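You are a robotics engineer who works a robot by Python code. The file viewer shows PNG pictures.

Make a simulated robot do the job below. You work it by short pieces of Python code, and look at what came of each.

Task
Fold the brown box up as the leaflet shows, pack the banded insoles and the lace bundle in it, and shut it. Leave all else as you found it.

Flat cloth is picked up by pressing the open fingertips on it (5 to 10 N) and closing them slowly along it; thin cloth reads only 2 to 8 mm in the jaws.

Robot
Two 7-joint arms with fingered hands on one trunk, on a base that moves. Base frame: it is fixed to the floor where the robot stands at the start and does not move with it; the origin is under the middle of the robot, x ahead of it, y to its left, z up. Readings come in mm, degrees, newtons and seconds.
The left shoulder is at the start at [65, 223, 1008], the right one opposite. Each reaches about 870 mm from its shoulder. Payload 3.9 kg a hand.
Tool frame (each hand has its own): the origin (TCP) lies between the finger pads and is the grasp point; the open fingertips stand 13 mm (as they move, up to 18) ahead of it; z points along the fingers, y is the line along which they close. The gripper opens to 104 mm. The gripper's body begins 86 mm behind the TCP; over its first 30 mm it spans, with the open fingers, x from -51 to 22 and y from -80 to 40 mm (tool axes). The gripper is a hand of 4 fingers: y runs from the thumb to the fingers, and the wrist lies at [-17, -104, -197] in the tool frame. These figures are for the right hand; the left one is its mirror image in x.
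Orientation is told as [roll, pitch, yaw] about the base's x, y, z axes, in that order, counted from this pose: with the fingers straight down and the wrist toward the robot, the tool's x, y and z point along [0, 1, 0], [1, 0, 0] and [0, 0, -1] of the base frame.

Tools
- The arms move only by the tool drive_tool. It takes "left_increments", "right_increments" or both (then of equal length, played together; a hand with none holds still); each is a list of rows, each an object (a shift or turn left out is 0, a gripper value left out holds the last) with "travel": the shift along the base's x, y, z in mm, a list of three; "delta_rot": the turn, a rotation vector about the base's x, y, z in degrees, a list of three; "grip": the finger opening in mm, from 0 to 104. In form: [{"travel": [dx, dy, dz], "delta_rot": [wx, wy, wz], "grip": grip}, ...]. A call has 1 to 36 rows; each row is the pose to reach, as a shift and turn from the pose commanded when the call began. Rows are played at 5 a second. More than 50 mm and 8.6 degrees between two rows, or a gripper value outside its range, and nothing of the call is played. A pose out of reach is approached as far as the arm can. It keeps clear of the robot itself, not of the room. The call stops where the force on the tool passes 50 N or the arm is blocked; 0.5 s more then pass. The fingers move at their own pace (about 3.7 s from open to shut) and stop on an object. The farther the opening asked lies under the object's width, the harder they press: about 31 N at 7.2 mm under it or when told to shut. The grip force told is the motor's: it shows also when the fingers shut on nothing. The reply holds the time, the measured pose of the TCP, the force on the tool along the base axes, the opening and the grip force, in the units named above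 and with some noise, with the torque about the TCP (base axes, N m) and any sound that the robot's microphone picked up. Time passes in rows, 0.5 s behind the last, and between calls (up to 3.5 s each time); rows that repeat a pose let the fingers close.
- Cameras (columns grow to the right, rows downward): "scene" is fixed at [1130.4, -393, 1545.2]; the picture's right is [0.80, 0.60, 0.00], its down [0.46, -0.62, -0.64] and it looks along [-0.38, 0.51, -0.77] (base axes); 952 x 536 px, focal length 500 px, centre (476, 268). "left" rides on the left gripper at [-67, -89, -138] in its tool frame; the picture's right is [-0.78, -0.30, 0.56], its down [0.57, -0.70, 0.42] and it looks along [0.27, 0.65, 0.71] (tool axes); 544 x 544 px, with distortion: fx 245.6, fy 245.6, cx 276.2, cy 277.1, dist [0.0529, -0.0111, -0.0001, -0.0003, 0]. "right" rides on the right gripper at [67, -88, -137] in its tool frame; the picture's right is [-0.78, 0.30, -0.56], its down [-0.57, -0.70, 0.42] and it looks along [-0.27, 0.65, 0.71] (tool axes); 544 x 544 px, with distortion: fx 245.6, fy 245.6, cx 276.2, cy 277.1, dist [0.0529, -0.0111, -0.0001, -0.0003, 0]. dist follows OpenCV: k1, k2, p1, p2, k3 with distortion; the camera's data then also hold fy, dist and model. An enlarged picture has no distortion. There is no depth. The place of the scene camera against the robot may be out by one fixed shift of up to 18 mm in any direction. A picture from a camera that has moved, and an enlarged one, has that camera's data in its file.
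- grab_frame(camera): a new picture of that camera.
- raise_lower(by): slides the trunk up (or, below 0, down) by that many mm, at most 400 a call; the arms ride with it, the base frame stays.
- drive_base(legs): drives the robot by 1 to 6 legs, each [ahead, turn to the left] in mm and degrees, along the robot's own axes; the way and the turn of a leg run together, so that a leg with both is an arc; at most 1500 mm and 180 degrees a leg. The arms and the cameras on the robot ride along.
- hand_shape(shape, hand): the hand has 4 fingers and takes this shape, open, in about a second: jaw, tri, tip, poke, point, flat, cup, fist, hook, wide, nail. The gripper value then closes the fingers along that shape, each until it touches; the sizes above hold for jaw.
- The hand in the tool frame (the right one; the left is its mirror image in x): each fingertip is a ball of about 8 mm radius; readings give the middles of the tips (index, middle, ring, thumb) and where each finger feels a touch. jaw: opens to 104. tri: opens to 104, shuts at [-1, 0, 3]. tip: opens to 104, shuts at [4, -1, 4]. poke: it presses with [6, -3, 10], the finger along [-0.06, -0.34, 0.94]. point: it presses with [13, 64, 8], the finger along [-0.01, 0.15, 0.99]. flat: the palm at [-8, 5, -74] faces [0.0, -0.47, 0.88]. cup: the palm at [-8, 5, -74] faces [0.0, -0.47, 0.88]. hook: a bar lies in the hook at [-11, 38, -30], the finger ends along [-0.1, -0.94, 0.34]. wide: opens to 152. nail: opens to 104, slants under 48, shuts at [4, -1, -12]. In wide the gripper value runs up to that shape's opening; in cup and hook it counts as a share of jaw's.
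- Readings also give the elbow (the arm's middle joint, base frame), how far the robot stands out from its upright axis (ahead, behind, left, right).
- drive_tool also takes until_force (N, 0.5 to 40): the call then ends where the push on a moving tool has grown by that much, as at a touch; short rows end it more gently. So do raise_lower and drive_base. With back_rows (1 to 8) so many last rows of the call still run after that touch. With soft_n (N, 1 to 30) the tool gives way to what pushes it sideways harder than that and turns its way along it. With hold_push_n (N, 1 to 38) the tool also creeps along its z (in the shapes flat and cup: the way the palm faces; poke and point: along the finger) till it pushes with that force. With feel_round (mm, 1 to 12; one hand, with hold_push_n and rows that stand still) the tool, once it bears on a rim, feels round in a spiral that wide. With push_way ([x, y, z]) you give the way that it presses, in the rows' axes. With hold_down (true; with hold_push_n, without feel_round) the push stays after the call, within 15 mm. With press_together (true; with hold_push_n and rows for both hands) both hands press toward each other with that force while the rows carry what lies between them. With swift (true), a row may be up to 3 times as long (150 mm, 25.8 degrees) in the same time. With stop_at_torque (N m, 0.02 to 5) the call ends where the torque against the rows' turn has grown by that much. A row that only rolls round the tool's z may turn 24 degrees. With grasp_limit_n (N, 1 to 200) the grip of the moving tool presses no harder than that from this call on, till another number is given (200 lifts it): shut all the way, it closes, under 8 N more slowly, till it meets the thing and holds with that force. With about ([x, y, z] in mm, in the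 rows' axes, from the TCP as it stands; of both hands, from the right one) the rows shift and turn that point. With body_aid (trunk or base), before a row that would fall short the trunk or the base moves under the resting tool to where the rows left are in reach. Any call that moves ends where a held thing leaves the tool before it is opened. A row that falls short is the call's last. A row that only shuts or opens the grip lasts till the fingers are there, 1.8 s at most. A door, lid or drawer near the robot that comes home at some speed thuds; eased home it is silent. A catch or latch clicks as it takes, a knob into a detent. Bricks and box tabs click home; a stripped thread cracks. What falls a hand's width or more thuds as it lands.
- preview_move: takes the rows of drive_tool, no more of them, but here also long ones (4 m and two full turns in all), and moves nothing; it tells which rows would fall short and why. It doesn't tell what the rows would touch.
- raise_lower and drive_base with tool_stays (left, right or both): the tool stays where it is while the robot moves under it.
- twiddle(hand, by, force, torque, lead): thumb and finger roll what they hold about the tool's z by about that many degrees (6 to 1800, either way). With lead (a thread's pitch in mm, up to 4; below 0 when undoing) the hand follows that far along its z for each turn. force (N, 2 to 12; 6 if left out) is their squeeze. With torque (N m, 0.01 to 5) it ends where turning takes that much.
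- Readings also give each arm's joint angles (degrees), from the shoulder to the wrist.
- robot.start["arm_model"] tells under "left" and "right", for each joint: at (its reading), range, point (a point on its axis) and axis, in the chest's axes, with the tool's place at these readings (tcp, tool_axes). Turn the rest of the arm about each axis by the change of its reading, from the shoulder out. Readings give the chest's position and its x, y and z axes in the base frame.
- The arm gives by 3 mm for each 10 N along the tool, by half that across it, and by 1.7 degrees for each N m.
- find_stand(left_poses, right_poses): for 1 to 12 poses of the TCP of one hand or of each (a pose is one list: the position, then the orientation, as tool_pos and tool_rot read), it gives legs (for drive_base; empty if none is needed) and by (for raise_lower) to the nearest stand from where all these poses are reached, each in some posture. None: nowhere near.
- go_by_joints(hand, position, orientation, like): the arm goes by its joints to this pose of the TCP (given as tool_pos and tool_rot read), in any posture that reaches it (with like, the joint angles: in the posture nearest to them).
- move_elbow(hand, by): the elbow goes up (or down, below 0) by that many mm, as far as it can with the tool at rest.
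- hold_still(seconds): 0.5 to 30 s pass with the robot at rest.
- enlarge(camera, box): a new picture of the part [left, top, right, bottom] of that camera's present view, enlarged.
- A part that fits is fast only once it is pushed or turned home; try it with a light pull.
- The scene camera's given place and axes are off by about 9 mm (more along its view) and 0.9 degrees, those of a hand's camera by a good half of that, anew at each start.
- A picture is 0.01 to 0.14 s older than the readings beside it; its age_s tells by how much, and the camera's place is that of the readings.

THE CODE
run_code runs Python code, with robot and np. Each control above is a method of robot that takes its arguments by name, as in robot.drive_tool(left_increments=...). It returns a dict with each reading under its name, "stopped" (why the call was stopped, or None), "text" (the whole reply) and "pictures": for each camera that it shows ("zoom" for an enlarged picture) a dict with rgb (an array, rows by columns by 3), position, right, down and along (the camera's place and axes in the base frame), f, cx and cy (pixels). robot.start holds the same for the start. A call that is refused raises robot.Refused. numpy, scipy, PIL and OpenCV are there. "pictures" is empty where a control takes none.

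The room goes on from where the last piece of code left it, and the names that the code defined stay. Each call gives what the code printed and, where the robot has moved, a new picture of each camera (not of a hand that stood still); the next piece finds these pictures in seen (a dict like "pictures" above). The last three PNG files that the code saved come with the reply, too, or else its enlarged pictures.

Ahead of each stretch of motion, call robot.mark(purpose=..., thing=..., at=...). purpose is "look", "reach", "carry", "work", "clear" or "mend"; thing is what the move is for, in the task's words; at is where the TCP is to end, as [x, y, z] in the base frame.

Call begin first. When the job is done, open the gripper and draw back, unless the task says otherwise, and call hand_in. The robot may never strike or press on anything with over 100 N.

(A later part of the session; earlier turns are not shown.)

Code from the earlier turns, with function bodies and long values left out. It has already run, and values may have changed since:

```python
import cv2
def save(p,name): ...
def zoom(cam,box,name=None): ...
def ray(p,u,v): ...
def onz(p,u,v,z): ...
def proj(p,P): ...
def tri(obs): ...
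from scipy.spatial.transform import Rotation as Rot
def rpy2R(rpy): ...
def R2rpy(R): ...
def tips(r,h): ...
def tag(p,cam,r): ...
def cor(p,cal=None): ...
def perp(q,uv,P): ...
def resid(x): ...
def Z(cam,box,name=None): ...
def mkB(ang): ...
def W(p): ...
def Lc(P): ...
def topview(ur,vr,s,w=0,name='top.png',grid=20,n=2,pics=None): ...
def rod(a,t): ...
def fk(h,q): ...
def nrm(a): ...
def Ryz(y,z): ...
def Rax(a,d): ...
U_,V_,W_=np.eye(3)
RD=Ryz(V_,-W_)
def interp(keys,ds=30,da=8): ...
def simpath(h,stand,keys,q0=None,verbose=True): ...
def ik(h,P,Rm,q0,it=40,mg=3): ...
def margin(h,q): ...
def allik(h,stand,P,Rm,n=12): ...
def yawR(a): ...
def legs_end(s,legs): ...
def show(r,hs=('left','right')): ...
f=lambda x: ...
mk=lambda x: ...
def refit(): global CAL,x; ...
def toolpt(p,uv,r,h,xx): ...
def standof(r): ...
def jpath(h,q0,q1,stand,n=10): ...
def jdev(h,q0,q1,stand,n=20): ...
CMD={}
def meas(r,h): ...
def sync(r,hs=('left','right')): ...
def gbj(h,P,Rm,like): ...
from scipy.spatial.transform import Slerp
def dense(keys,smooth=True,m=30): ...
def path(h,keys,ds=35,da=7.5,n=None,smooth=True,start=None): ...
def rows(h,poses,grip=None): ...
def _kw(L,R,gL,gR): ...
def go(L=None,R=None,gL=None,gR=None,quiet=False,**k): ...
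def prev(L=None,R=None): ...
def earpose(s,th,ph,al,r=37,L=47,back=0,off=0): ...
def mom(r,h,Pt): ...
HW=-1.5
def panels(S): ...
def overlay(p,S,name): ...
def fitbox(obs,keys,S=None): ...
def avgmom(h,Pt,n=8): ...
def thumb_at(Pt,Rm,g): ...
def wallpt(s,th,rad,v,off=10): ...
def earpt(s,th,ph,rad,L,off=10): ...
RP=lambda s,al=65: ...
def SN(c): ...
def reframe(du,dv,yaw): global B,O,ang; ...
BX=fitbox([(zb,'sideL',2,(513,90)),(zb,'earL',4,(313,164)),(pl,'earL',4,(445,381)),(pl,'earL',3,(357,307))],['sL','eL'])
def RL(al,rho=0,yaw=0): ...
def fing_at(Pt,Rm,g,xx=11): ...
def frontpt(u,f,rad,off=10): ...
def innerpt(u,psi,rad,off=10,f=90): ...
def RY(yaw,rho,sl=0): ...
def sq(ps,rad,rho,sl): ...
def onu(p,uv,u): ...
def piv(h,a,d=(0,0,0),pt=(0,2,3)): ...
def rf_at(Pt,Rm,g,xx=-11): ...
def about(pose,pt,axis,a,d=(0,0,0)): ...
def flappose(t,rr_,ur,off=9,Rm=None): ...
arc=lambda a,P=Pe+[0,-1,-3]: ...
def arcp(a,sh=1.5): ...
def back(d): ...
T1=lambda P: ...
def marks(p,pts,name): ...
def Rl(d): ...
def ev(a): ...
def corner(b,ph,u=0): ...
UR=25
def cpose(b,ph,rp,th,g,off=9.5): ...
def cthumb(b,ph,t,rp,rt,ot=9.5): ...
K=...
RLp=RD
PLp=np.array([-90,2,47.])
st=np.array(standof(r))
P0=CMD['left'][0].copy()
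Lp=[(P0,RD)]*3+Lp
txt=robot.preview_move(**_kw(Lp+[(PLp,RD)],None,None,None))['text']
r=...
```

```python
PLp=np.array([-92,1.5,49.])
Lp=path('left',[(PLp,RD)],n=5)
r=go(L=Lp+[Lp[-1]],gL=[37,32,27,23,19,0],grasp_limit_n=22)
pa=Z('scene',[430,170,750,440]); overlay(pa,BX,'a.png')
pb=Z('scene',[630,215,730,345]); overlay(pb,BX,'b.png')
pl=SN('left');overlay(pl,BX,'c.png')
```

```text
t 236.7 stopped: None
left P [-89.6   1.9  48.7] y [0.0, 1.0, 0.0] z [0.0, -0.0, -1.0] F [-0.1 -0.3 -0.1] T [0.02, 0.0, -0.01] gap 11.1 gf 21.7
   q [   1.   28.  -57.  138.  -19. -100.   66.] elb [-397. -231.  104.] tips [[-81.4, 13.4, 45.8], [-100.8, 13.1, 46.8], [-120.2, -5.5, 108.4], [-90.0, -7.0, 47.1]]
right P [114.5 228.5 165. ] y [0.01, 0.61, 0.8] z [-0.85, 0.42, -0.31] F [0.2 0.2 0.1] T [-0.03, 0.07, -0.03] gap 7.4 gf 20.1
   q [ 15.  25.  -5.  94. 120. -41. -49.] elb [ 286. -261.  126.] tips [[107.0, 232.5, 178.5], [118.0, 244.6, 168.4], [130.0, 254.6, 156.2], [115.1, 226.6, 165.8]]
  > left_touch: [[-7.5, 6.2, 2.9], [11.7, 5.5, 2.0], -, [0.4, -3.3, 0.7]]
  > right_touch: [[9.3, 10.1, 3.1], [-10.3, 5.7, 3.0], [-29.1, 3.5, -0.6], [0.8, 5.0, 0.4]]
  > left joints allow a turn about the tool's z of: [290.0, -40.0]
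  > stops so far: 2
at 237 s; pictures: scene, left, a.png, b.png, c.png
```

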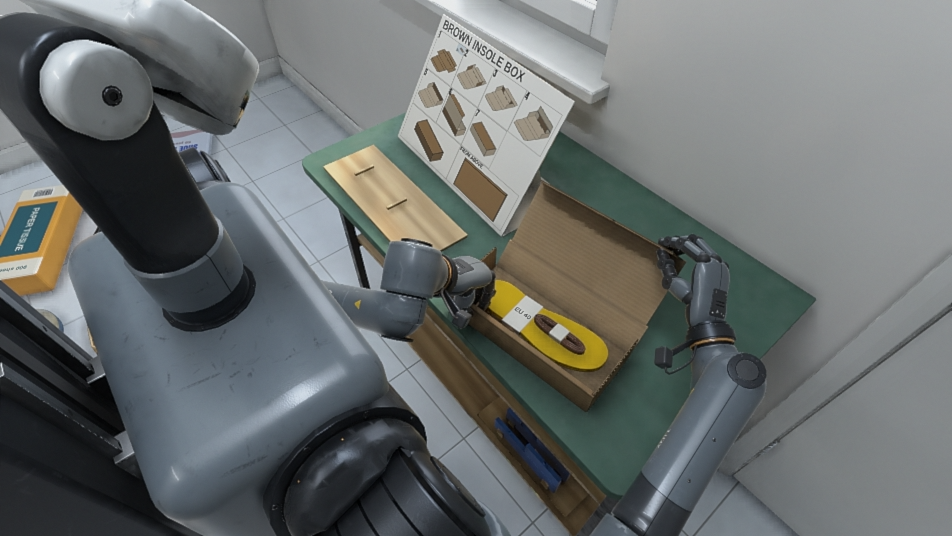

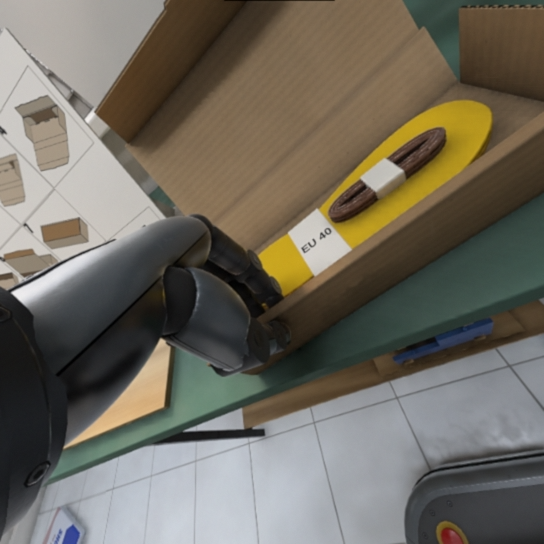

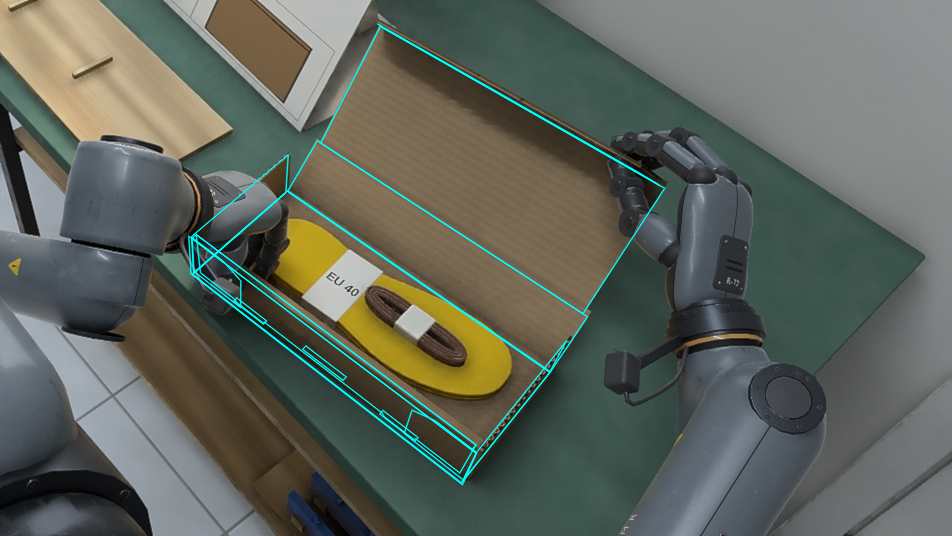

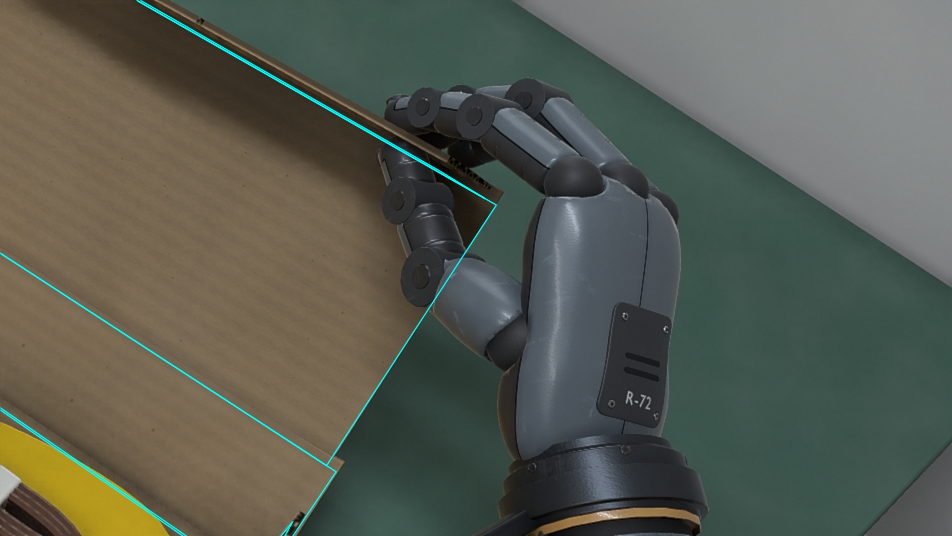

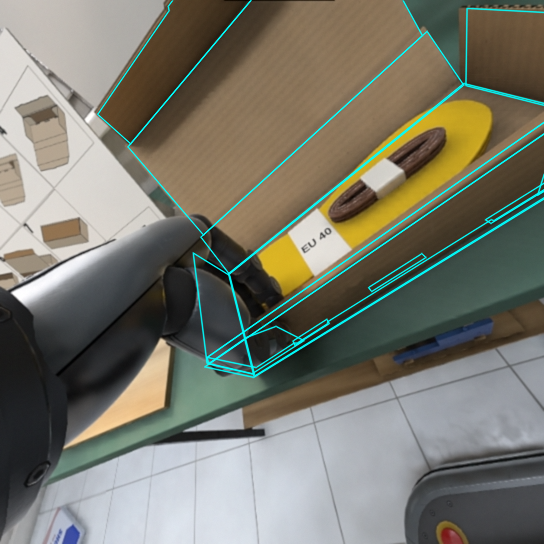

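```python
reframe(0,3,0);BX.update(b=46,l=7,t=82)
def handpts(g):
    s=g/104;pts={}
    def seg(nm,ps,rs):
        for i in range(len(ps)-1):
            for a in np.linspace(0,1,5): pts.setdefault(nm,[]).append((np.array(ps[i])*(1-a)+np.array(ps[i+1])*a,rs[i]*(1-a)+rs[i+1]*a))
    for nm,x0,x1,dz in(('i',7+5*s,13,0),('m',-11,-11,0),('r',-30-5*s,-36,-4)):
        seg(nm,[(x0,g/2+7.7,3.7+dz),((x0+x1)/2,24+40*s,-11-5*s+dz),(x1,41+16*s,-30-8*s+dz),(x1,24,-72+dz)],[8,10,11,13])
    seg('t',[(0,-g/2-8.7,2.5),(0,-20-38*s,-15-3*s),(0,-32-22*s,-40-3*s),(0,-35,-85)],[8,10,14,19])
    for x in(12,-12,-36): seg('p',[(x,24,-78),(x,-15,-99)],[13,13])
    return pts
def clr(P,Rm,g,S,ks=('tuck','lid')):
    Pn=panels(S);out={}
    for nm,l in handpts(g).items():
        m=1e9
        for k in ks:
            Q=Pn[k];e1=nrm(Q[1]-Q[0]);n=nrm(np.cross(e1,Q[2]-Q[0]));e2=np.cross(n,e1);poly=((Q-Q[0])@np.stack([e1,e2],1)).astype(np.float32)
            for p,rad in l:
                x=P+Rm@p-Q[0];d=max(-cv2.pointPolygonTest(poly,(float(x@e1),float(x@e2)),True),0)
                m=min(m,np.hypot(d,x@n)-rad-1.5)
        out[nm]=int(round(m))
    return out
sync(r,('right',));Pr,Rr=CMD['right']
P_s0=cpose(42,49,17,0,84,14)
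slr=Slerp([0,1],Rot.from_matrix([Rr,RD]))
keysR=[(Pr+[0,1,1],Rr),(np.array([105,232,166.]),slr(0.25).as_matrix()),(np.array([80,236,160.]),slr(0.55).as_matrix()),(np.array([45,234,146.]),slr(0.85).as_matrix()),P_s0]
Rp=[(Pr,Rr)]*3+path('right',keysR[1:],n=16)
gR=[min(12+5.3*i,84) for i in range(len(Rp))]
for (P,Rm),g in zip(Rp,gR): print(np.round(P),round(g),clr(P,Rm,g-5,BX),clr(P,Rm,g-5,dict(BX,b=42,l=6,t=78)))
print(corner(46,53),corner(42,48))
```

```text
[115. 225. 165.] 12 {'i': -3, 'm': -1, 'r': 1, 't': 7, 'p': 47} {'i': -4, 'm': -9, 'r': -5, 't': 15, 'p': 54}
[115. 225. 165.] 17 {'i': 0, 'm': 2, 'r': 3, 't': 9, 'p': 47} {'i': -4, 'm': -6, 'r': -2, 't': 17, 'p': 54}
[115. 225. 165.] 23 {'i': 2, 'm': 4, 'r': 6, 't': 12, 'p': 47} {'i': -3, 'm': -4, 'r': 1, 't': 20, 'p': 54}
[114. 227. 165.] 28 {'i': 6, 'm': 8, 'r': 9, 't': 14, 'p': 46} {'i': -1, 'm': 0, 'r': 4, 't': 22, 'p': 53}
[112. 228. 166.] 33 {'i': 10, 'm': 11, 'r': 13, 't': 15, 'p': 45} {'i': 2, 'm': 4, 'r': 7, 't': 23, 'p': 51}
[109. 230. 166.] 38 {'i': 14, 'm': 15, 'r': 16, 't': 16, 'p': 44} {'i': 5, 'm': 8, 'r': 11, 't': 24, 'p': 49}
[106. 232. 166.] 44 {'i': 18, 'm': 18, 'r': 18, 't': 18, 'p': 43} {'i': 9, 'm': 11, 'r': 14, 't': 26, 'p': 47}
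[102. 233. 166.] 49 {'i': 21, 'm': 21, 'r': 21, 't': 19, 'p': 41} {'i': 13, 'm': 14, 'r': 16, 't': 28, 'p': 45}
[ 97. 234. 165.] 54 {'i': 23, 'm': 23, 'r': 23, 't': 19, 'p': 39} {'i': 16, 'm': 17, 'r': 18, 't': 30, 'p': 43}
[ 91. 235. 163.] 60 {'i': 25, 'm': 24, 'r': 24, 't': 19, 'p': 37} {'i': 18, 'm': 19, 'r': 20, 't': 32, 'p': 41}
[ 85. 236. 161.] 65 {'i': 26, 'm': 25, 'r': 25, 't': 19, 'p': 37} {'i': 20, 'm': 20, 'r': 21, 't': 34, 'p': 38}
[ 78. 236. 160.] 70 {'i': 26, 'm': 25, 'r': 25, 't': 19, 'p': 35} {'i': 21, 'm': 21, 'r': 22, 't': 35, 'p': 36}
[ 71. 236. 157.] 76 {'i': 26, 'm': 25, 'r': 26, 't': 20, 'p': 35} {'i': 21, 'm': 21, 'r': 22, 't': 36, 'p': 36}
[ 64. 235. 155.] 81 {'i': 25, 'm': 24, 'r': 26, 't': 20, 'p': 36} {'i': 21, 'm': 21, 'r': 22, 't': 38, 'p': 37}
[ 55. 235. 152.] 84 {'i': 22, 'm': 23, 'r': 24, 't': 20, 'p': 37} {'i': 19, 'm': 18, 'r': 20, 't': 38, 'p': 36}
[ 47. 234. 147.] 84 {'i': 19, 'm': 20, 'r': 21, 't': 18, 'p': 36} {'i': 14, 'm': 14, 'r': 15, 't': 36, 'p': 35}
[ 39. 233. 140.] 84 {'i': 17, 'm': 18, 'r': 18, 't': 15, 'p': 33} {'i': 7, 'm': 7, 'r': 9, 't': 34, 'p': 30}
[ 30. 229. 128.] 84 {'i': 17, 'm': 18, 'r': 17, 't': 11, 'p': 23} {'i': 3, 'm': 4, 'r': 3, 't': 29, 'p': 19}
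[ 25. 228. 121.] 84 {'i': 16, 'm': 16, 'r': 17, 't': 7, 'p': 18} {'i': 4, 'm': 4, 'r': 3, 't': 25, 'p': 12}
[  0.  253.4 143. ] [  0.  264.9 132.9]
at 237 s; pictures: none, as the robot has not moved
```

```python
P_s0=cpose(45,52,17,0,84,18)
Rp=[(Pr,Rr)]*3+path('right',keysR[1:-1]+[P_s0],n=16)
n=len(Rp);sh=np.array([5,24,0.]);es=[0]*4+[(lambda e:e*e*(3-2*e))(min((i+1)/12,1)) for i in range(n-4)]
Rp=[(P+sh*e,Rm) for (P,Rm),e in zip(Rp,es)];PL0,RL_=CMD['left'];Lp=[(PL0+sh*e,RL_) for e in es]
txt=robot.preview_move(**_kw(Lp,Rp,None,None))['text'];print(txt)
if 'every row is in reach' in txt:
    robot.mark(purpose='reach',thing='lid of the brown box',at=W(Rp[-1][0]).tolist())
    r=go(L=Lp,R=Rp,gR=gR)
    reframe(5,24,0)
    pa=Z('scene',[430,170,750,440]); overlay(pa,BX,'a.png')
    pl=SN('left');overlay(pl,BX,'b.png');pr=SN('right');overlay(pr,BX,'c.png')
```

```text
every row is in reach
left fingertips at the last pose, as now bent (base frame): [[873.0, 27.0, 808.0], [854.0, 29.0, 809.0], [833.0, 13.0, 871.0], [863.0, 8.0, 810.0]]
right fingertips at the last pose, as now bent (base frame): [[993.0, 244.0, 887.0], [1012.0, 241.0, 888.0], [1031.0, 237.0, 889.0], [999.0, 229.0, 892.0]]
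t 241.9 stopped: None
left P [-85.8  22.7  47.9] y [0.0, 1.0, 0.0] z [0.01, -0.0, -1.0] F [ 0.3 -0.4  0. ] T [0.03, 0.01, -0.02] gap 10.6 gf 22.1
   q [   4.   27.  -54.  134.  -16. -100.   64.] elb [-391. -222.  104.] tips [[-77.6, 34.2, 45.0], [-97.4, 34.5, 45.9], [-116.5, 19.0, 112.0], [-86.2, 13.8, 46.3]]
right P [ 29.6 248.  126.4] y [0.0, 1.0, 0.0] z [-0.0, 0.0, -1.0] F [ 0.3  0.7 -0.9] T [-0.03, -0.01, 0.01] gap 84.9 gf 0.1
   q [ 50.  25. -47.  95.  26. -82.  51.] elb [ 257. -117.  219.] tips [[19.2, 297.1, 122.0], [41.0, 298.5, 122.6], [63.2, 297.8, 126.0], [28.9, 197.5, 123.5]]
  > left_touch: [[-7.9, 5.3, 3.4], [11.1, 5.9, 2.5], -, [-0.4, -3.9, 1.4]]
  > left joints allow a turn about the tool's z of: [180.0, -40.0]
  > right joints allow a turn about the tool's z of: [110.0, -110.0]
  > stops so far: 2
at 242 s; pictures: scene, right, left, a.png, b.png, c.png
```

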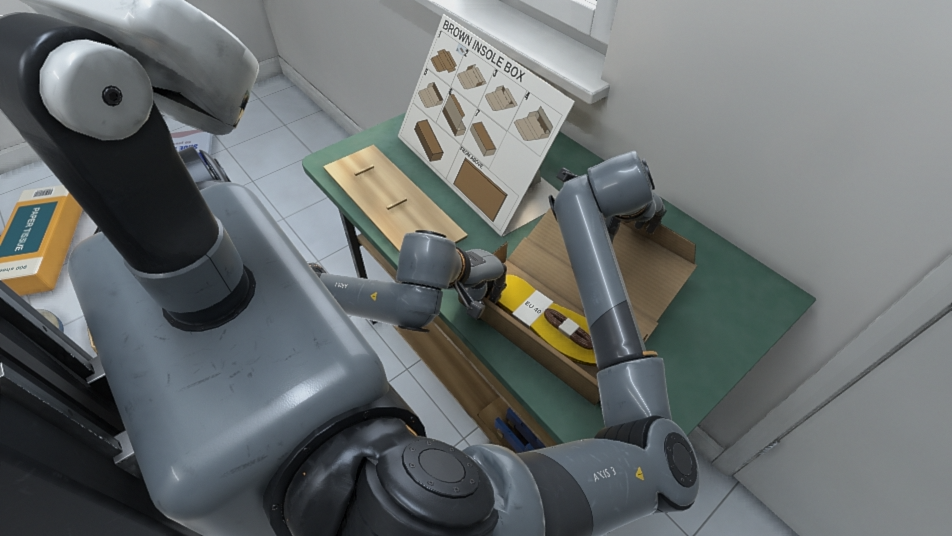

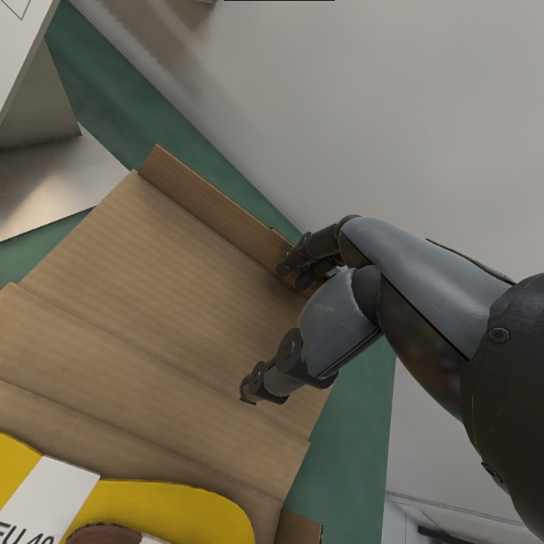

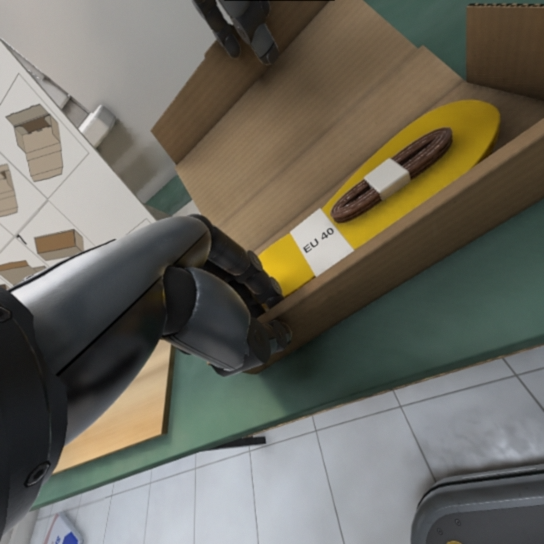

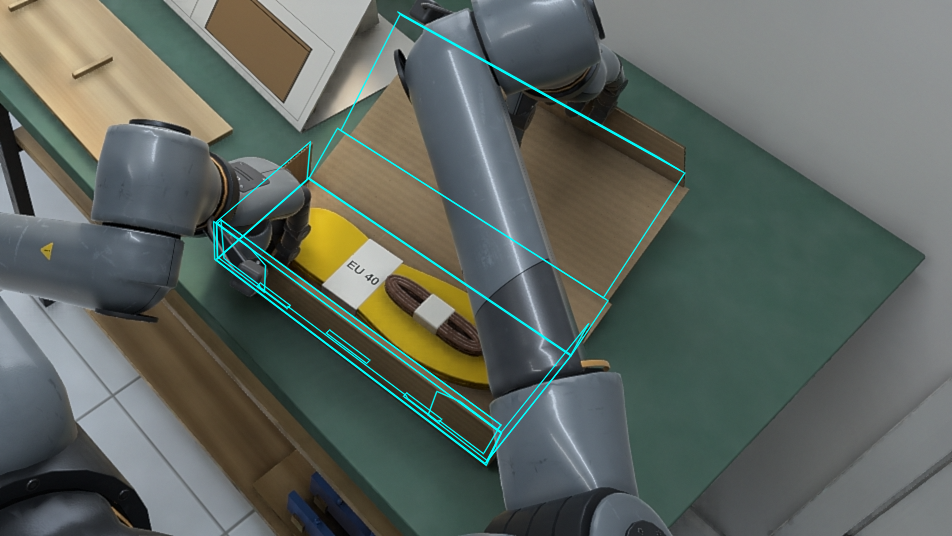

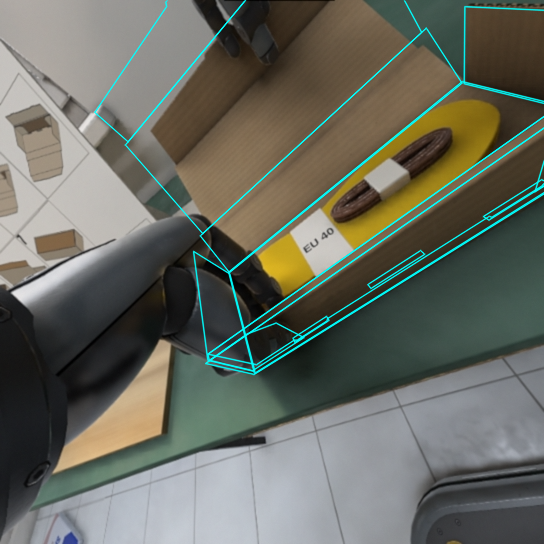

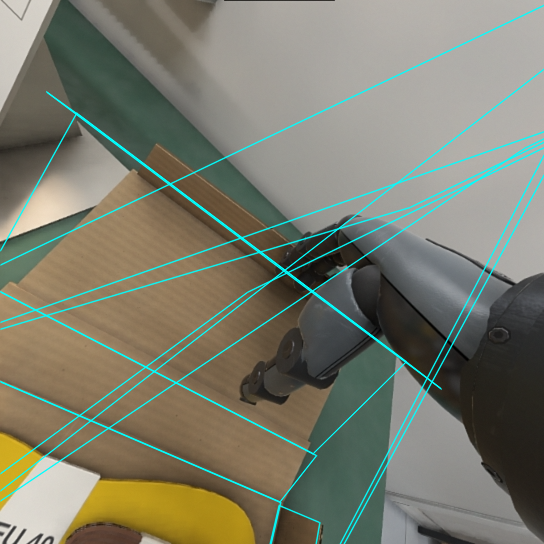

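```python
S=fitbox([(pa,'lid',2,(689,188)),(pa,'tuck',2,(684,149)),(pa,'back',2,(613,303)),(pa,'front',1,(489,461)),(pa,'front',2,(503,429)),(pa,'sideL',2,(309,142)),
 (pl,'tuck',7,(151,130)),(pl,'lid',3,(174,165)),(pl,'back',2,(423,46)),(pl,'sideR',2,(469,5)),
 (pr,'tuck',7,(156,144)),(pr,'lid',3,(133,169)),(pr,'back',3,(9,283)),(pr,'back',2,(311,441)),(pr,'sideR',2,(322,523))],['du','dv','yaw','b','l','t'],dict(BX,b=30,l=0,t=75))
overlay(pa,S,'a.png');overlay(pl,S,'b.png');overlay(pr,S,'c.png');print(np.round(panels(S)['tuck']))
```

```text
{'du': 2.3, 'dv': 1.2, 'yaw': -0.3, 'b': 24.5, 'l': -0.1, 't': 77.1} res [-0.1  2.1  0.1  0.4 -0.8  1.1 -0.6  5.2  0.6  5.2  4.4 -0.3  1.2  1.2  1.8  2.2 -1.1 -1.  -1.2 -2.3 -1.5 -3.2 -0.8 -2.2 -0.  -5.9 -1.6 -1.   0.1 -0.4]
[[-138.  307.   76.]
 [ 146.  306.   76.]
 [ 132.  296.  125.]
 [  25.  295.  131.]
 [  24.  295.  133.]
 [ -16.  295.  133.]
 [ -18.  296.  131.]
 [-125.  297.  125.]]
at 242 s; pictures: a.png, b.png, c.png
```

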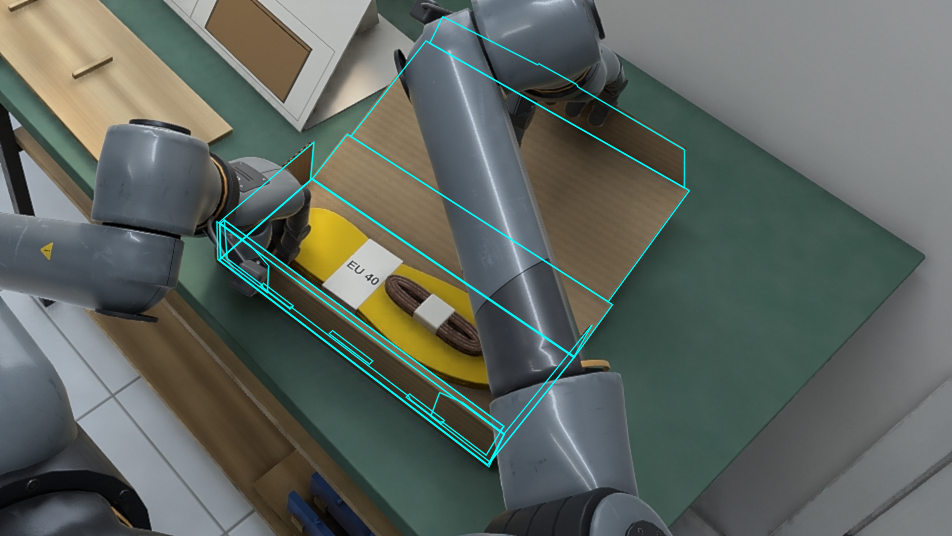

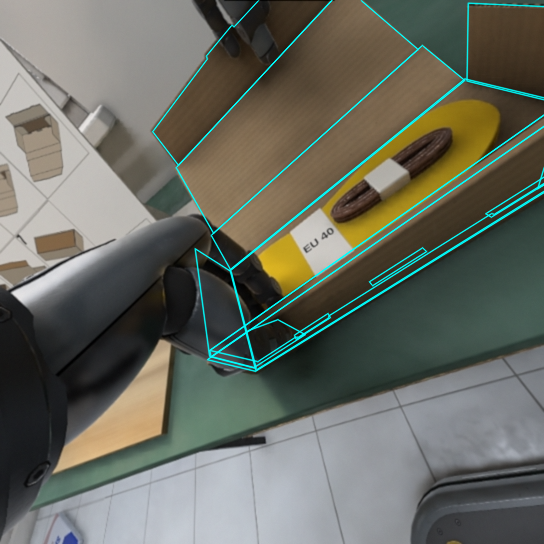

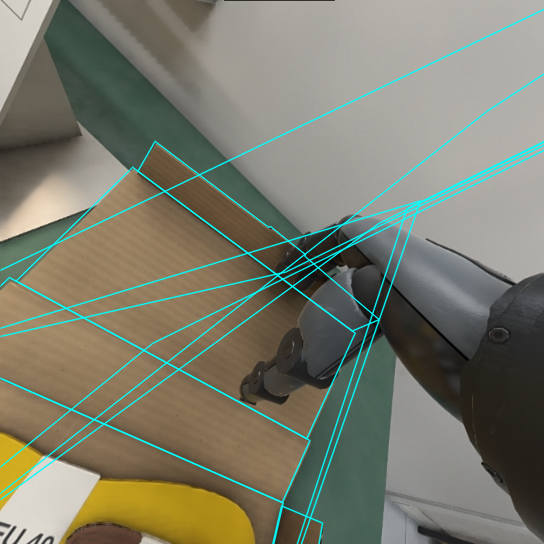

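```python
reframe(1.5,0.5,0);BX.update(b=24.5,l=0,t=77)
C=corner(24.5,24.5,UR);print(C)
def hook(C,dn,off,th,g):
    Rm=Rax(U_,th)@RD;return C+[0,off,-dn]-Rm@np.array([0,g/2+7.7,3.7]),Rm
for g in(50,60,70,84):
    for th in(-5,0,5,10):
        print(g,th,clr(*hook(C,11,9,th,g),g,BX),clr(*hook(C,11,14,th,g),g,BX))
```

```text
[ 25.  305.5  76. ]
50 -5 {'i': 4, 'm': 4, 'r': 2, 't': 10, 'p': 8} {'i': 8, 'm': 8, 'r': 6, 't': 8, 'p': 10}
50 0 {'i': -1, 'm': 1, 'r': 2, 't': 5, 'p': 3} {'i': 4, 'm': 5, 'r': 6, 't': 3, 'p': 5}
50 5 {'i': -6, 'm': -4, 'r': -2, 't': 0, 'p': -1} {'i': -2, 'm': -1, 'r': 3, 't': -2, 'p': 1}
50 10 {'i': -10, 'm': -8, 'r': -7, 't': -5, 'p': -4} {'i': -8, 'm': -6, 'r': -3, 't': -8, 'p': -4}
60 -5 {'i': 1, 'm': 3, 'r': 2, 't': 15, 'p': 5} {'i': 6, 'm': 7, 'r': 6, 't': 13, 'p': 8}
60 0 {'i': -4, 'm': -2, 'r': 0, 't': 10, 'p': 0} {'i': -1, 'm': 1, 'r': 5, 't': 7, 'p': 3}
60 5 {'i': -9, 'm': -7, 'r': -6, 't': 3, 'p': -3} {'i': -7, 'm': -4, 'r': -1, 't': 1, 'p': -2}
60 10 {'i': -13, 'm': -13, 'r': -10, 't': -3, 'p': -3} {'i': -11, 'm': -8, 'r': -7, 't': -5, 'p': -5}
70 -5 {'i': -2, 'm': 0, 'r': 2, 't': 20, 'p': 3} {'i': 2, 'm': 3, 'r': 6, 't': 18, 'p': 6}
70 0 {'i': -7, 'm': -6, 'r': -4, 't': 14, 'p': -1} {'i': -4, 'm': -2, 'r': 1, 't': 12, 'p': 0}
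70 5 {'i': -12, 'm': -12, 'r': -8, 't': 7, 'p': -2} {'i': -9, 'm': -7, 'r': -5, 't': 5, 'p': -3}
70 10 {'i': -11, 'm': -11, 'r': -10, 't': 0, 'p': 0} {'i': -12, 'm': -12, 'r': -11, 't': -3, 'p': -3}
84 -5 {'i': -6, 'm': -6, 'r': -3, 't': 27, 'p': 1} {'i': -3, 'm': -1, 'r': 1, 't': 25, 'p': 2}
84 0 {'i': -12, 'm': -12, 'r': -7, 't': 19, 'p': 0} {'i': -7, 'm': -7, 'r': -5, 't': 17, 'p': -1}
84 5 {'i': -11, 'm': -11, 'r': -11, 't': 11, 'p': 2} {'i': -13, 'm': -13, 'r': -9, 't': 9, 'p': -2}
84 10 {'i': -11, 'm': -11, 'r': -11, 't': 3, 'p': 6} {'i': -11, 'm': -11, 'r': -11, 't': 1, 'p': 1}
at 242 s; pictures: none, as the robot has not moved
```

```python
H0=hook(C,11,13,-6,56);P0=CMD['right'][0]
Rp=path('right',[(P0+[0,3,30],Rax(U_,-1)@RD),(np.array([UR,262,160.]),Rax(U_,-3)@RD),(np.array([UR,280,125.]),Rax(U_,-5)@RD),H0],ds=16)
gR=[max(84-4*(i+1),56) for i in range(len(Rp))]
for (P,Rm),g in zip(Rp,gR): print(np.round(P),round(g),clr(P,Rm,g,BX))
ST=[(24.5,24.5,11,9,-6,56),(34,35,11,8.5,-6,56),(43,46,11,8.5,-5,58),(53,58,11.5,8.5,-4,64),(62,70,12,8.5,-3,71),(69,82,13,9,-2,78),(73,94,15,9.5,-2,80),(73,103,17,9.5,-3,80),(72,110,18,9.5,-4,78)]
for b,ph,rp,off,th,g in ST:
    P,Rm=cpose(b,ph,rp,th,g,off);print(b,ph,np.round(P),clr(P,Rm,g,dict(BX,b=b,l=ph-b)),np.round(panels(dict(BX,b=b,l=ph-b))['tuck'][4]))
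print(robot.preview_move(**_kw(None,Rp+[cpose(b,ph,rp,th,g,off) for b,ph,rp,off,th,g in ST],None,None))['text'])
```

```text
[ 24. 224. 136.] 80 {'i': 10, 'm': 12, 'r': 14, 't': 97, 'p': 78}
[ 24. 225. 152.] 76 {'i': 17, 'm': 20, 'r': 23, 't': 107, 'p': 91}
[ 24. 236. 159.] 72 {'i': 15, 'm': 18, 'r': 23, 't': 96, 'p': 93}
[ 25. 252. 160.] 68 {'i': 11, 'm': 14, 'r': 20, 't': 79, 'p': 90}
[ 25. 267. 157.] 64 {'i': 12, 'm': 15, 'r': 19, 't': 62, 'p': 86}
[ 25. 275. 143.] 60 {'i': 9, 'm': 10, 'r': 12, 't': 49, 'p': 72}
[ 25. 280. 128.] 56 {'i': 9, 'm': 9, 'r': 10, 't': 42, 'p': 58}
[ 25. 281. 112.] 56 {'i': 7, 'm': 7, 'r': 8, 't': 39, 'p': 43}
[ 25. 283.  96.] 56 {'i': 5, 'm': 5, 'r': 6, 't': 35, 'p': 29}
[ 25. 283.  80.] 56 {'i': 4, 'm': 4, 'r': 4, 't': 20, 'p': 16}
[ 25. 283.  72.] 56 {'i': 7, 'm': 7, 'r': 6, 't': 13, 'p': 9}
24.5 24.5 [ 25. 279.  72.] {'i': 4, 'm': 4, 'r': 2, 't': 15, 'p': 7} [ 20. 294. 133.]
34 35 [ 25. 262. 101.] {'i': 3, 'm': 3, 'r': 2, 't': 20, 'p': 15} [ 20. 267. 159.]
43 46 [ 25. 240. 127.] {'i': 3, 'm': 3, 'r': 2, 't': 15, 'p': 24} [ 20. 235. 180.]
53 58 [ 25. 208. 149.] {'i': 3, 'm': 3, 'r': 2, 't': 14, 'p': 32} [ 20. 197. 195.]
62 70 [ 25. 172. 165.] {'i': 3, 'm': 3, 'r': 1, 't': 15, 'p': 41} [ 20. 158. 203.]
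69 82 [ 25. 137. 172.] {'i': 1, 'm': 1, 'r': 1, 't': 17, 'p': 46} [ 20. 120. 201.]
73 94 [ 25. 107. 173.] {'i': 0, 'm': 0, 'r': 0, 't': 16, 'p': 51} [ 20.  86. 192.]
73 103 [ 25.  90. 171.] {'i': 0, 'm': 0, 'r': 1, 't': 14, 'p': 54} [ 20.  65. 179.]
72 110 [ 25.  79. 168.] {'i': 0, 'm': 0, 'r': 2, 't': 12, 'p': 55} [ 20.  52. 168.]
every row is in reach
right fingertips at the last pose, as now bent (base frame): [[981.0, 135.0, 923.0], [1003.0, 134.0, 923.0], [1026.0, 131.0, 926.0], [983.0, 35.0, 932.0]]
at 242 s; pictures: scene
```

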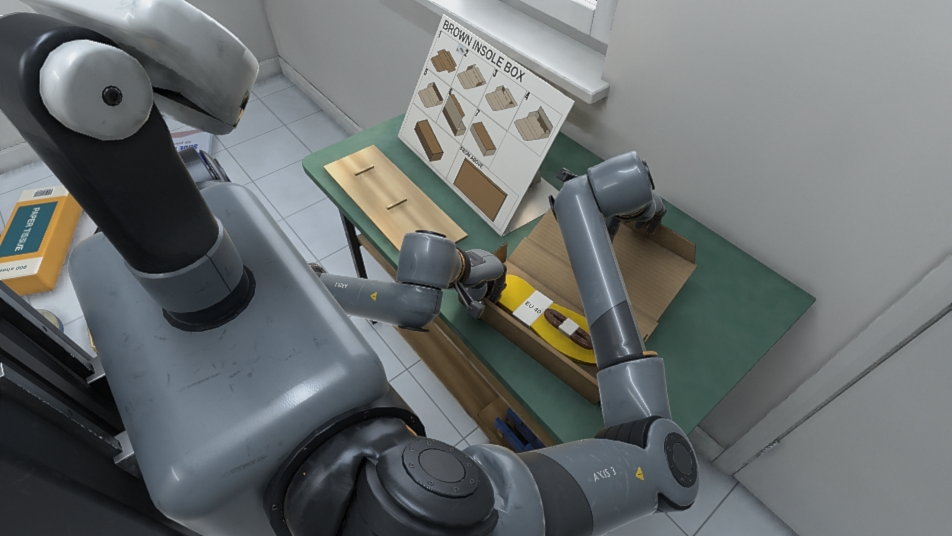

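```python
Rp=path('right',[(P0+[0,3,30],Rax(U_,-1)@RD),(np.array([UR,262,160.]),Rax(U_,-3)@RD),(np.array([UR,282,125.]),Rax(U_,-5)@RD),hook(C,12,14.5,-6,56)],ds=16)
robot.mark(purpose='mend',thing='lid of the brown box',at=W(Rp[-1][0]).tolist())
r=go(R=Rp,gR=gR,quiet=True);print(r['stopped'])
robot.mark(purpose='work',thing='front wall of the brown box',at=W(CMD['left'][0]).tolist())
r=go(L=[CMD['left']]*4,hold_push_n=16,hold_down=True)
pa=Z('scene',[430,150,750,420]); overlay(pa,BX,'a.png')
pl=SN('left');overlay(pl,BX,'b.png');pr=Z('right',[130,130,430,430],'c.png')
```

```text
None
t 245.7 stopped: None
left P [-93.2  -1.5  46.8] y [0.0, 1.0, 0.01] z [0.01, 0.01, -1.0] F [-2.1 -0.5 17. ] T [0.02, -0.01, -0.01] gap 10.8 gf 22.0
   q [  4.  27. -54. 134. -16. -99.  65.] elb [-395. -246.  100.] tips [[-85.0, 10.0, 44.1], [-104.5, 10.0, 44.8], [-124.1, -5.8, 110.8], [-93.6, -10.4, 45.1]]
right P [ 25.2 285.   72.6] y [0.0, 0.99, -0.1] z [0.0, -0.1, -0.99] F [ 0.3  1.1 -0.1] T [-0.01, 0.01, -0.03] gap 55.7 gf 0.0
   q [ 58.  16. -50.  67.  33. -72.  43.] elb [ 204. -105.  243.] tips [[15.3, 320.6, 65.2], [36.1, 319.8, 64.5], [58.4, 320.4, 69.1], [24.5, 247.8, 73.6]]
  > left_mean force: [-0.8, -1.27, 11.85]
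  > left_still pressing with: 16
  > left_touch: [[-7.8, 6.3, 2.8], [11.0, 5.7, 1.9], -, [-0.5, -4.4, 1.7]]
  > right_mean force: [0.1, 0.13, -0.09]
  > left joints allow a turn about the tool's z of: [190.0, -40.0]
  > stops so far: 2
at 246 s; pictures: scene, right, a.png, b.png, c.png
```

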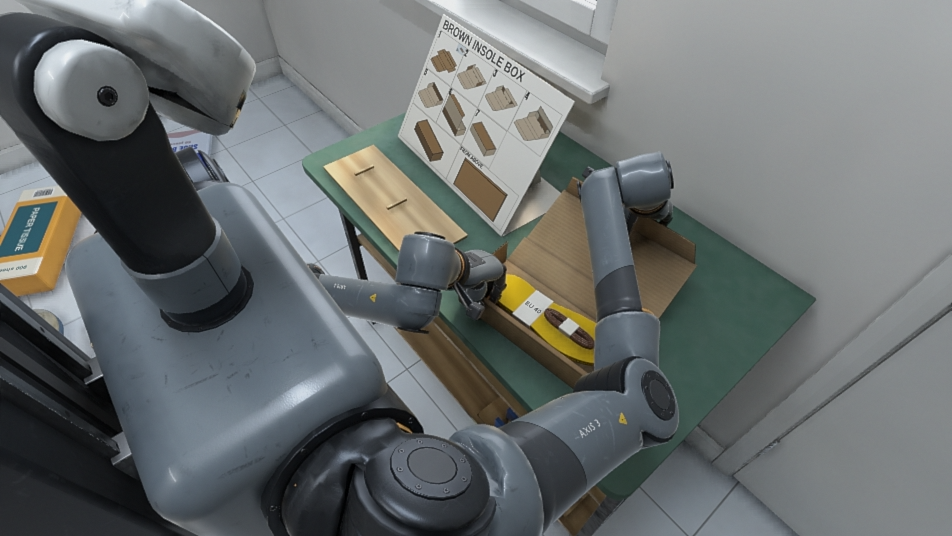

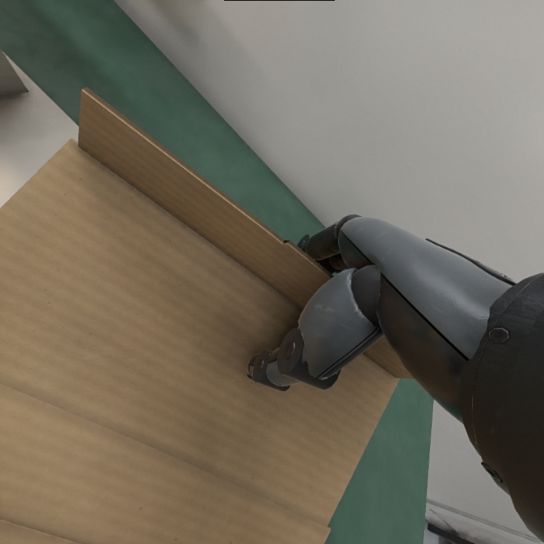

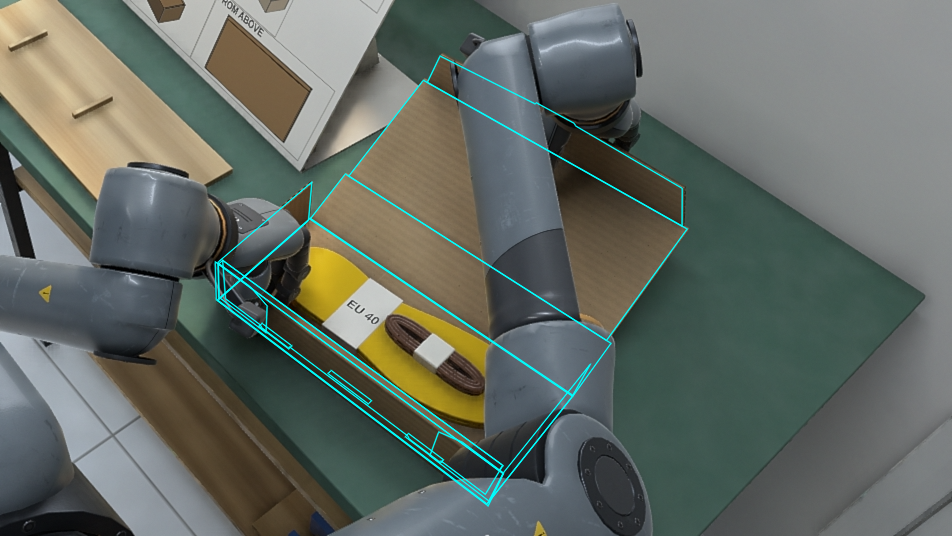

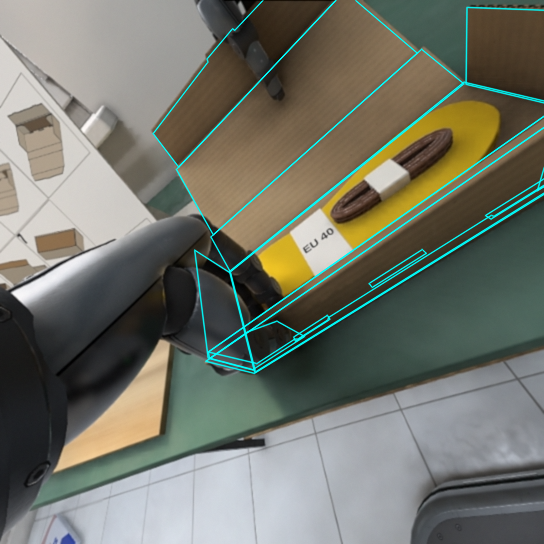

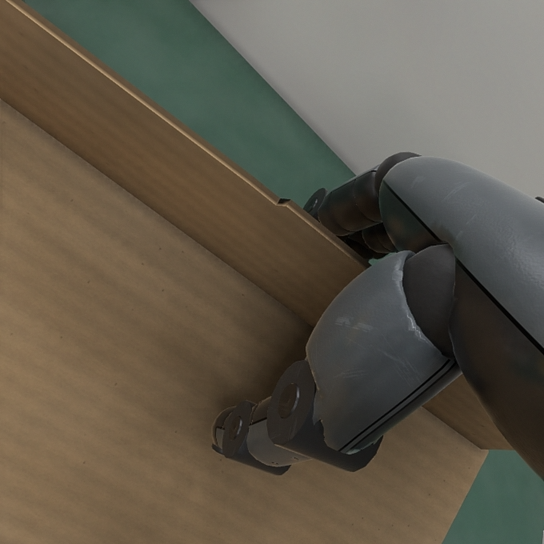

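```python
ST=np.array([(24.5,24.5,12,6,-6,56),(34,35,11.5,6,-6,56),(43,46,11.5,6,-5,58),(53,58,12,6.5,-4,64),(62,70,12.5,7,-3,71),(69,82,13.5,8,-2,78),(73,94,15,9.5,-2,80),(73,103,17,9.5,-3,80),(72,110,18,9.5,-4,78)],float)
def stat(ph,T=None):
    T=ST if T is None else T
    b,_,rp,off,th,g=[np.interp(ph,T[:,1],T[:,i]) for i in range(6)];return cpose(b,ph,rp,th,g,off),g
phs=[24.5,27,31,36,41,47,53,59,65,70,74]
Rp=[hook(C,12,10,-6,56)]+[stat(p)[0] for p in phs];gR=[56]+[stat(p)[1] for p in phs]
robot.mark(purpose='work',thing='lid of the brown box',at=W(stat(108)[0][0]).tolist())
r=go(R=Rp,gR=gR)
S=dict(BX,b=64,l=10)
pa=Z('scene',[430,150,750,420]); overlay(pa,S,'a.png')
pl=SN('left');overlay(pl,S,'b.png');pr=SN('right');overlay(pr,S,'c.png')
```

```text
t 249.3 stopped: None
left P [-93.3  -1.4  46.7] y [0.0, 1.0, 0.01] z [0.01, 0.01, -1.0] F [-2.1 -0.9 15.5] T [0.01, -0.03, -0.03] gap 11.3 gf 21.9
   q [  4.  27. -54. 134. -16. -99.  65.] elb [-395. -246.  100.] tips [[-85.1, 10.1, 44.0], [-104.6, 10.1, 44.7], [-124.2, -5.7, 110.7], [-93.7, -10.3, 45.0]]
right P [ 24.5 159.1 166.8] y [-0.0, 1.0, -0.05] z [-0.0, -0.05, -1.0] F [-0.4  1.5  0.5] T [0.04, -0.02, -0.03] gap 74.9 gf 0.0
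   q [ 47.  28. -44. 110.  30. -95.  54.] elb [ 269. -152.  216.] tips [[13.3, 203.9, 160.1], [35.4, 204.3, 162.5], [57.4, 204.6, 163.9], [24.1, 114.4, 165.6]]
  > left_still pressing with: 16
  > left_touch: [[-8.0, 5.4, 2.8], [11.2, 6.5, 1.7], -, [-0.5, -3.6, 0.9]]
  > right_touch: [[11.0, 40.4, -6.9], -, -, -]
  > right joints allow a turn about the tool's z of: [120.0, -160.0]
  > stops so far: 2
at 249 s; pictures: scene, right, a.png, b.png, c.png
```

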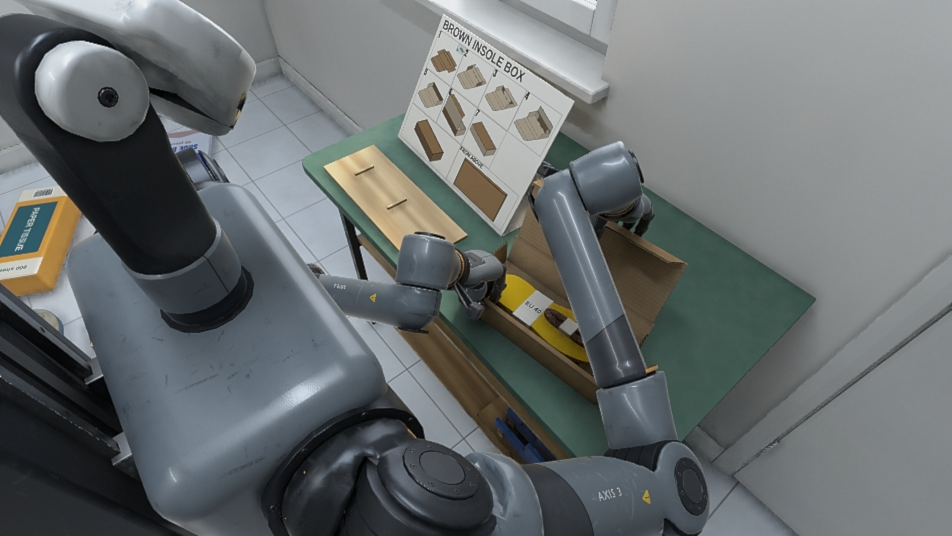

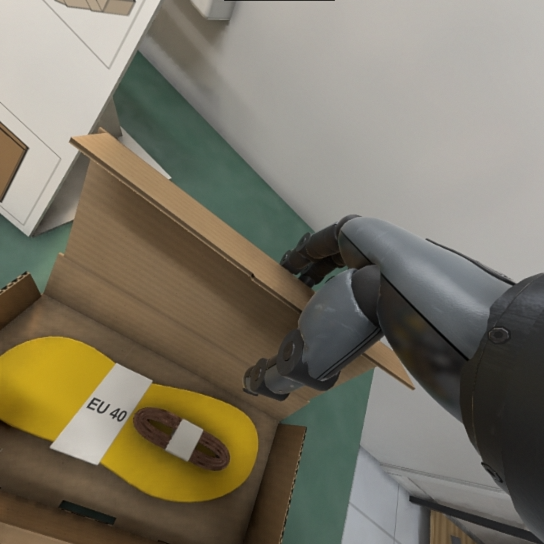

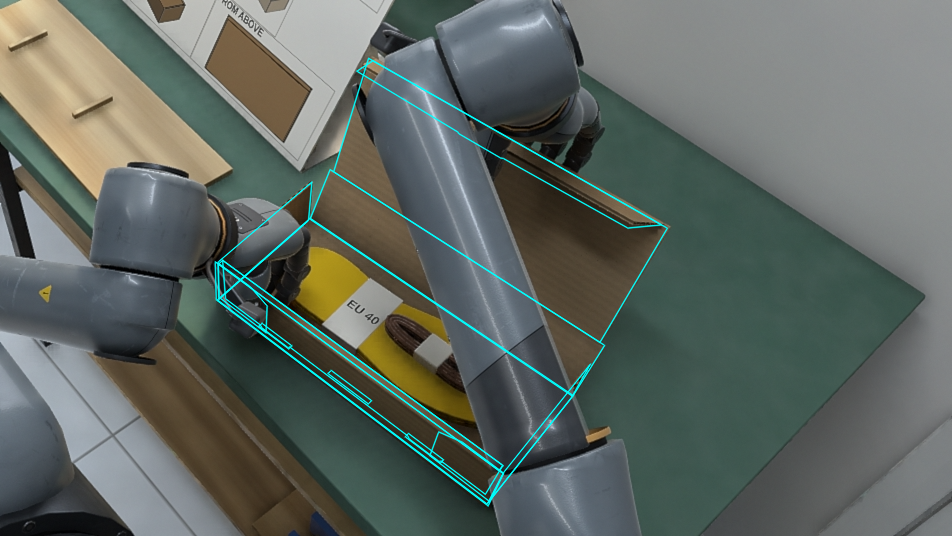

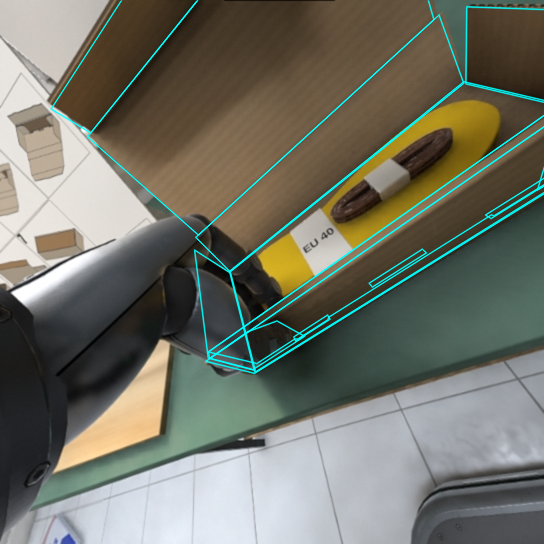

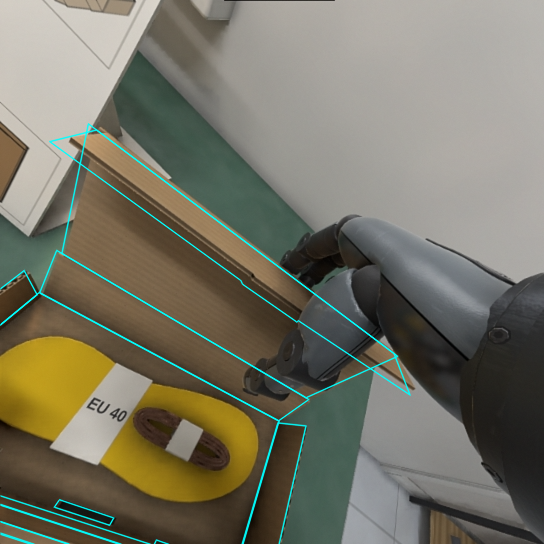

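```python
ST=np.array([(62,70,12.5,7,-3,71),(68,82,16,8,-2,78),(72,94,18,9.5,-2,80),(72,103,20,9.5,-3,80),(72,110,21,9.5,-4,80)],float)
phs=[77,82,88,94,100,105,108]
Rp=[stat(p)[0] for p in phs];gR=[stat(p)[1] for p in phs]
r=go(R=Rp,gR=gR)
S=dict(BX,b=76,l=30,t=74)
pa=Z('scene',[430,170,750,440]); overlay(pa,S,'a.png')
pl=SN('left');overlay(pl,S,'b.png');pr=SN('right');overlay(pr,S,'c.png')
```

```text
t 251.1 stopped: None
left P [-93.3  -1.4  46.7] y [0.0, 1.0, 0.01] z [0.01, 0.01, -1.0] F [-1.7 -1.5 16.2] T [0.04, 0.02, -0.04] gap 11.3 gf 21.9
   q [  4.  27. -54. 134. -16. -99.  65.] elb [-395. -246.  100.] tips [[-85.1, 10.1, 44.0], [-104.6, 10.1, 44.7], [-124.2, -5.7, 110.7], [-93.7, -10.3, 45.0]]
right P [ 24.2  82.7 165.8] y [0.0, 1.0, -0.06] z [-0.0, -0.06, -1.0] F [0.8 2.4 1.5] T [0.05, 0.02, -0.01] gap 80.0 gf 0.0
   q [  39.   31.  -44.  126.   27. -103.   58.] elb [ 289. -184.  191.] tips [[13.4, 129.9, 158.6], [35.7, 130.1, 158.1], [58.7, 130.9, 161.7], [25.5, 34.4, 164.7]]
  > left_still pressing with: 16
  > left_touch: [[-7.7, 6.4, 3.4], [11.1, 5.9, 1.5], -, [0.5, -4.0, 0.7]]
  > right_touch: [[11.2, 40.5, 4.6], [-10.7, 40.5, 5.1], -, -]
  > right joints allow a turn about the tool's z of: [20.0, -240.0]
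  > stops so far: 2
at 251 s; pictures: scene, right, a.png, b.png, c.png
```

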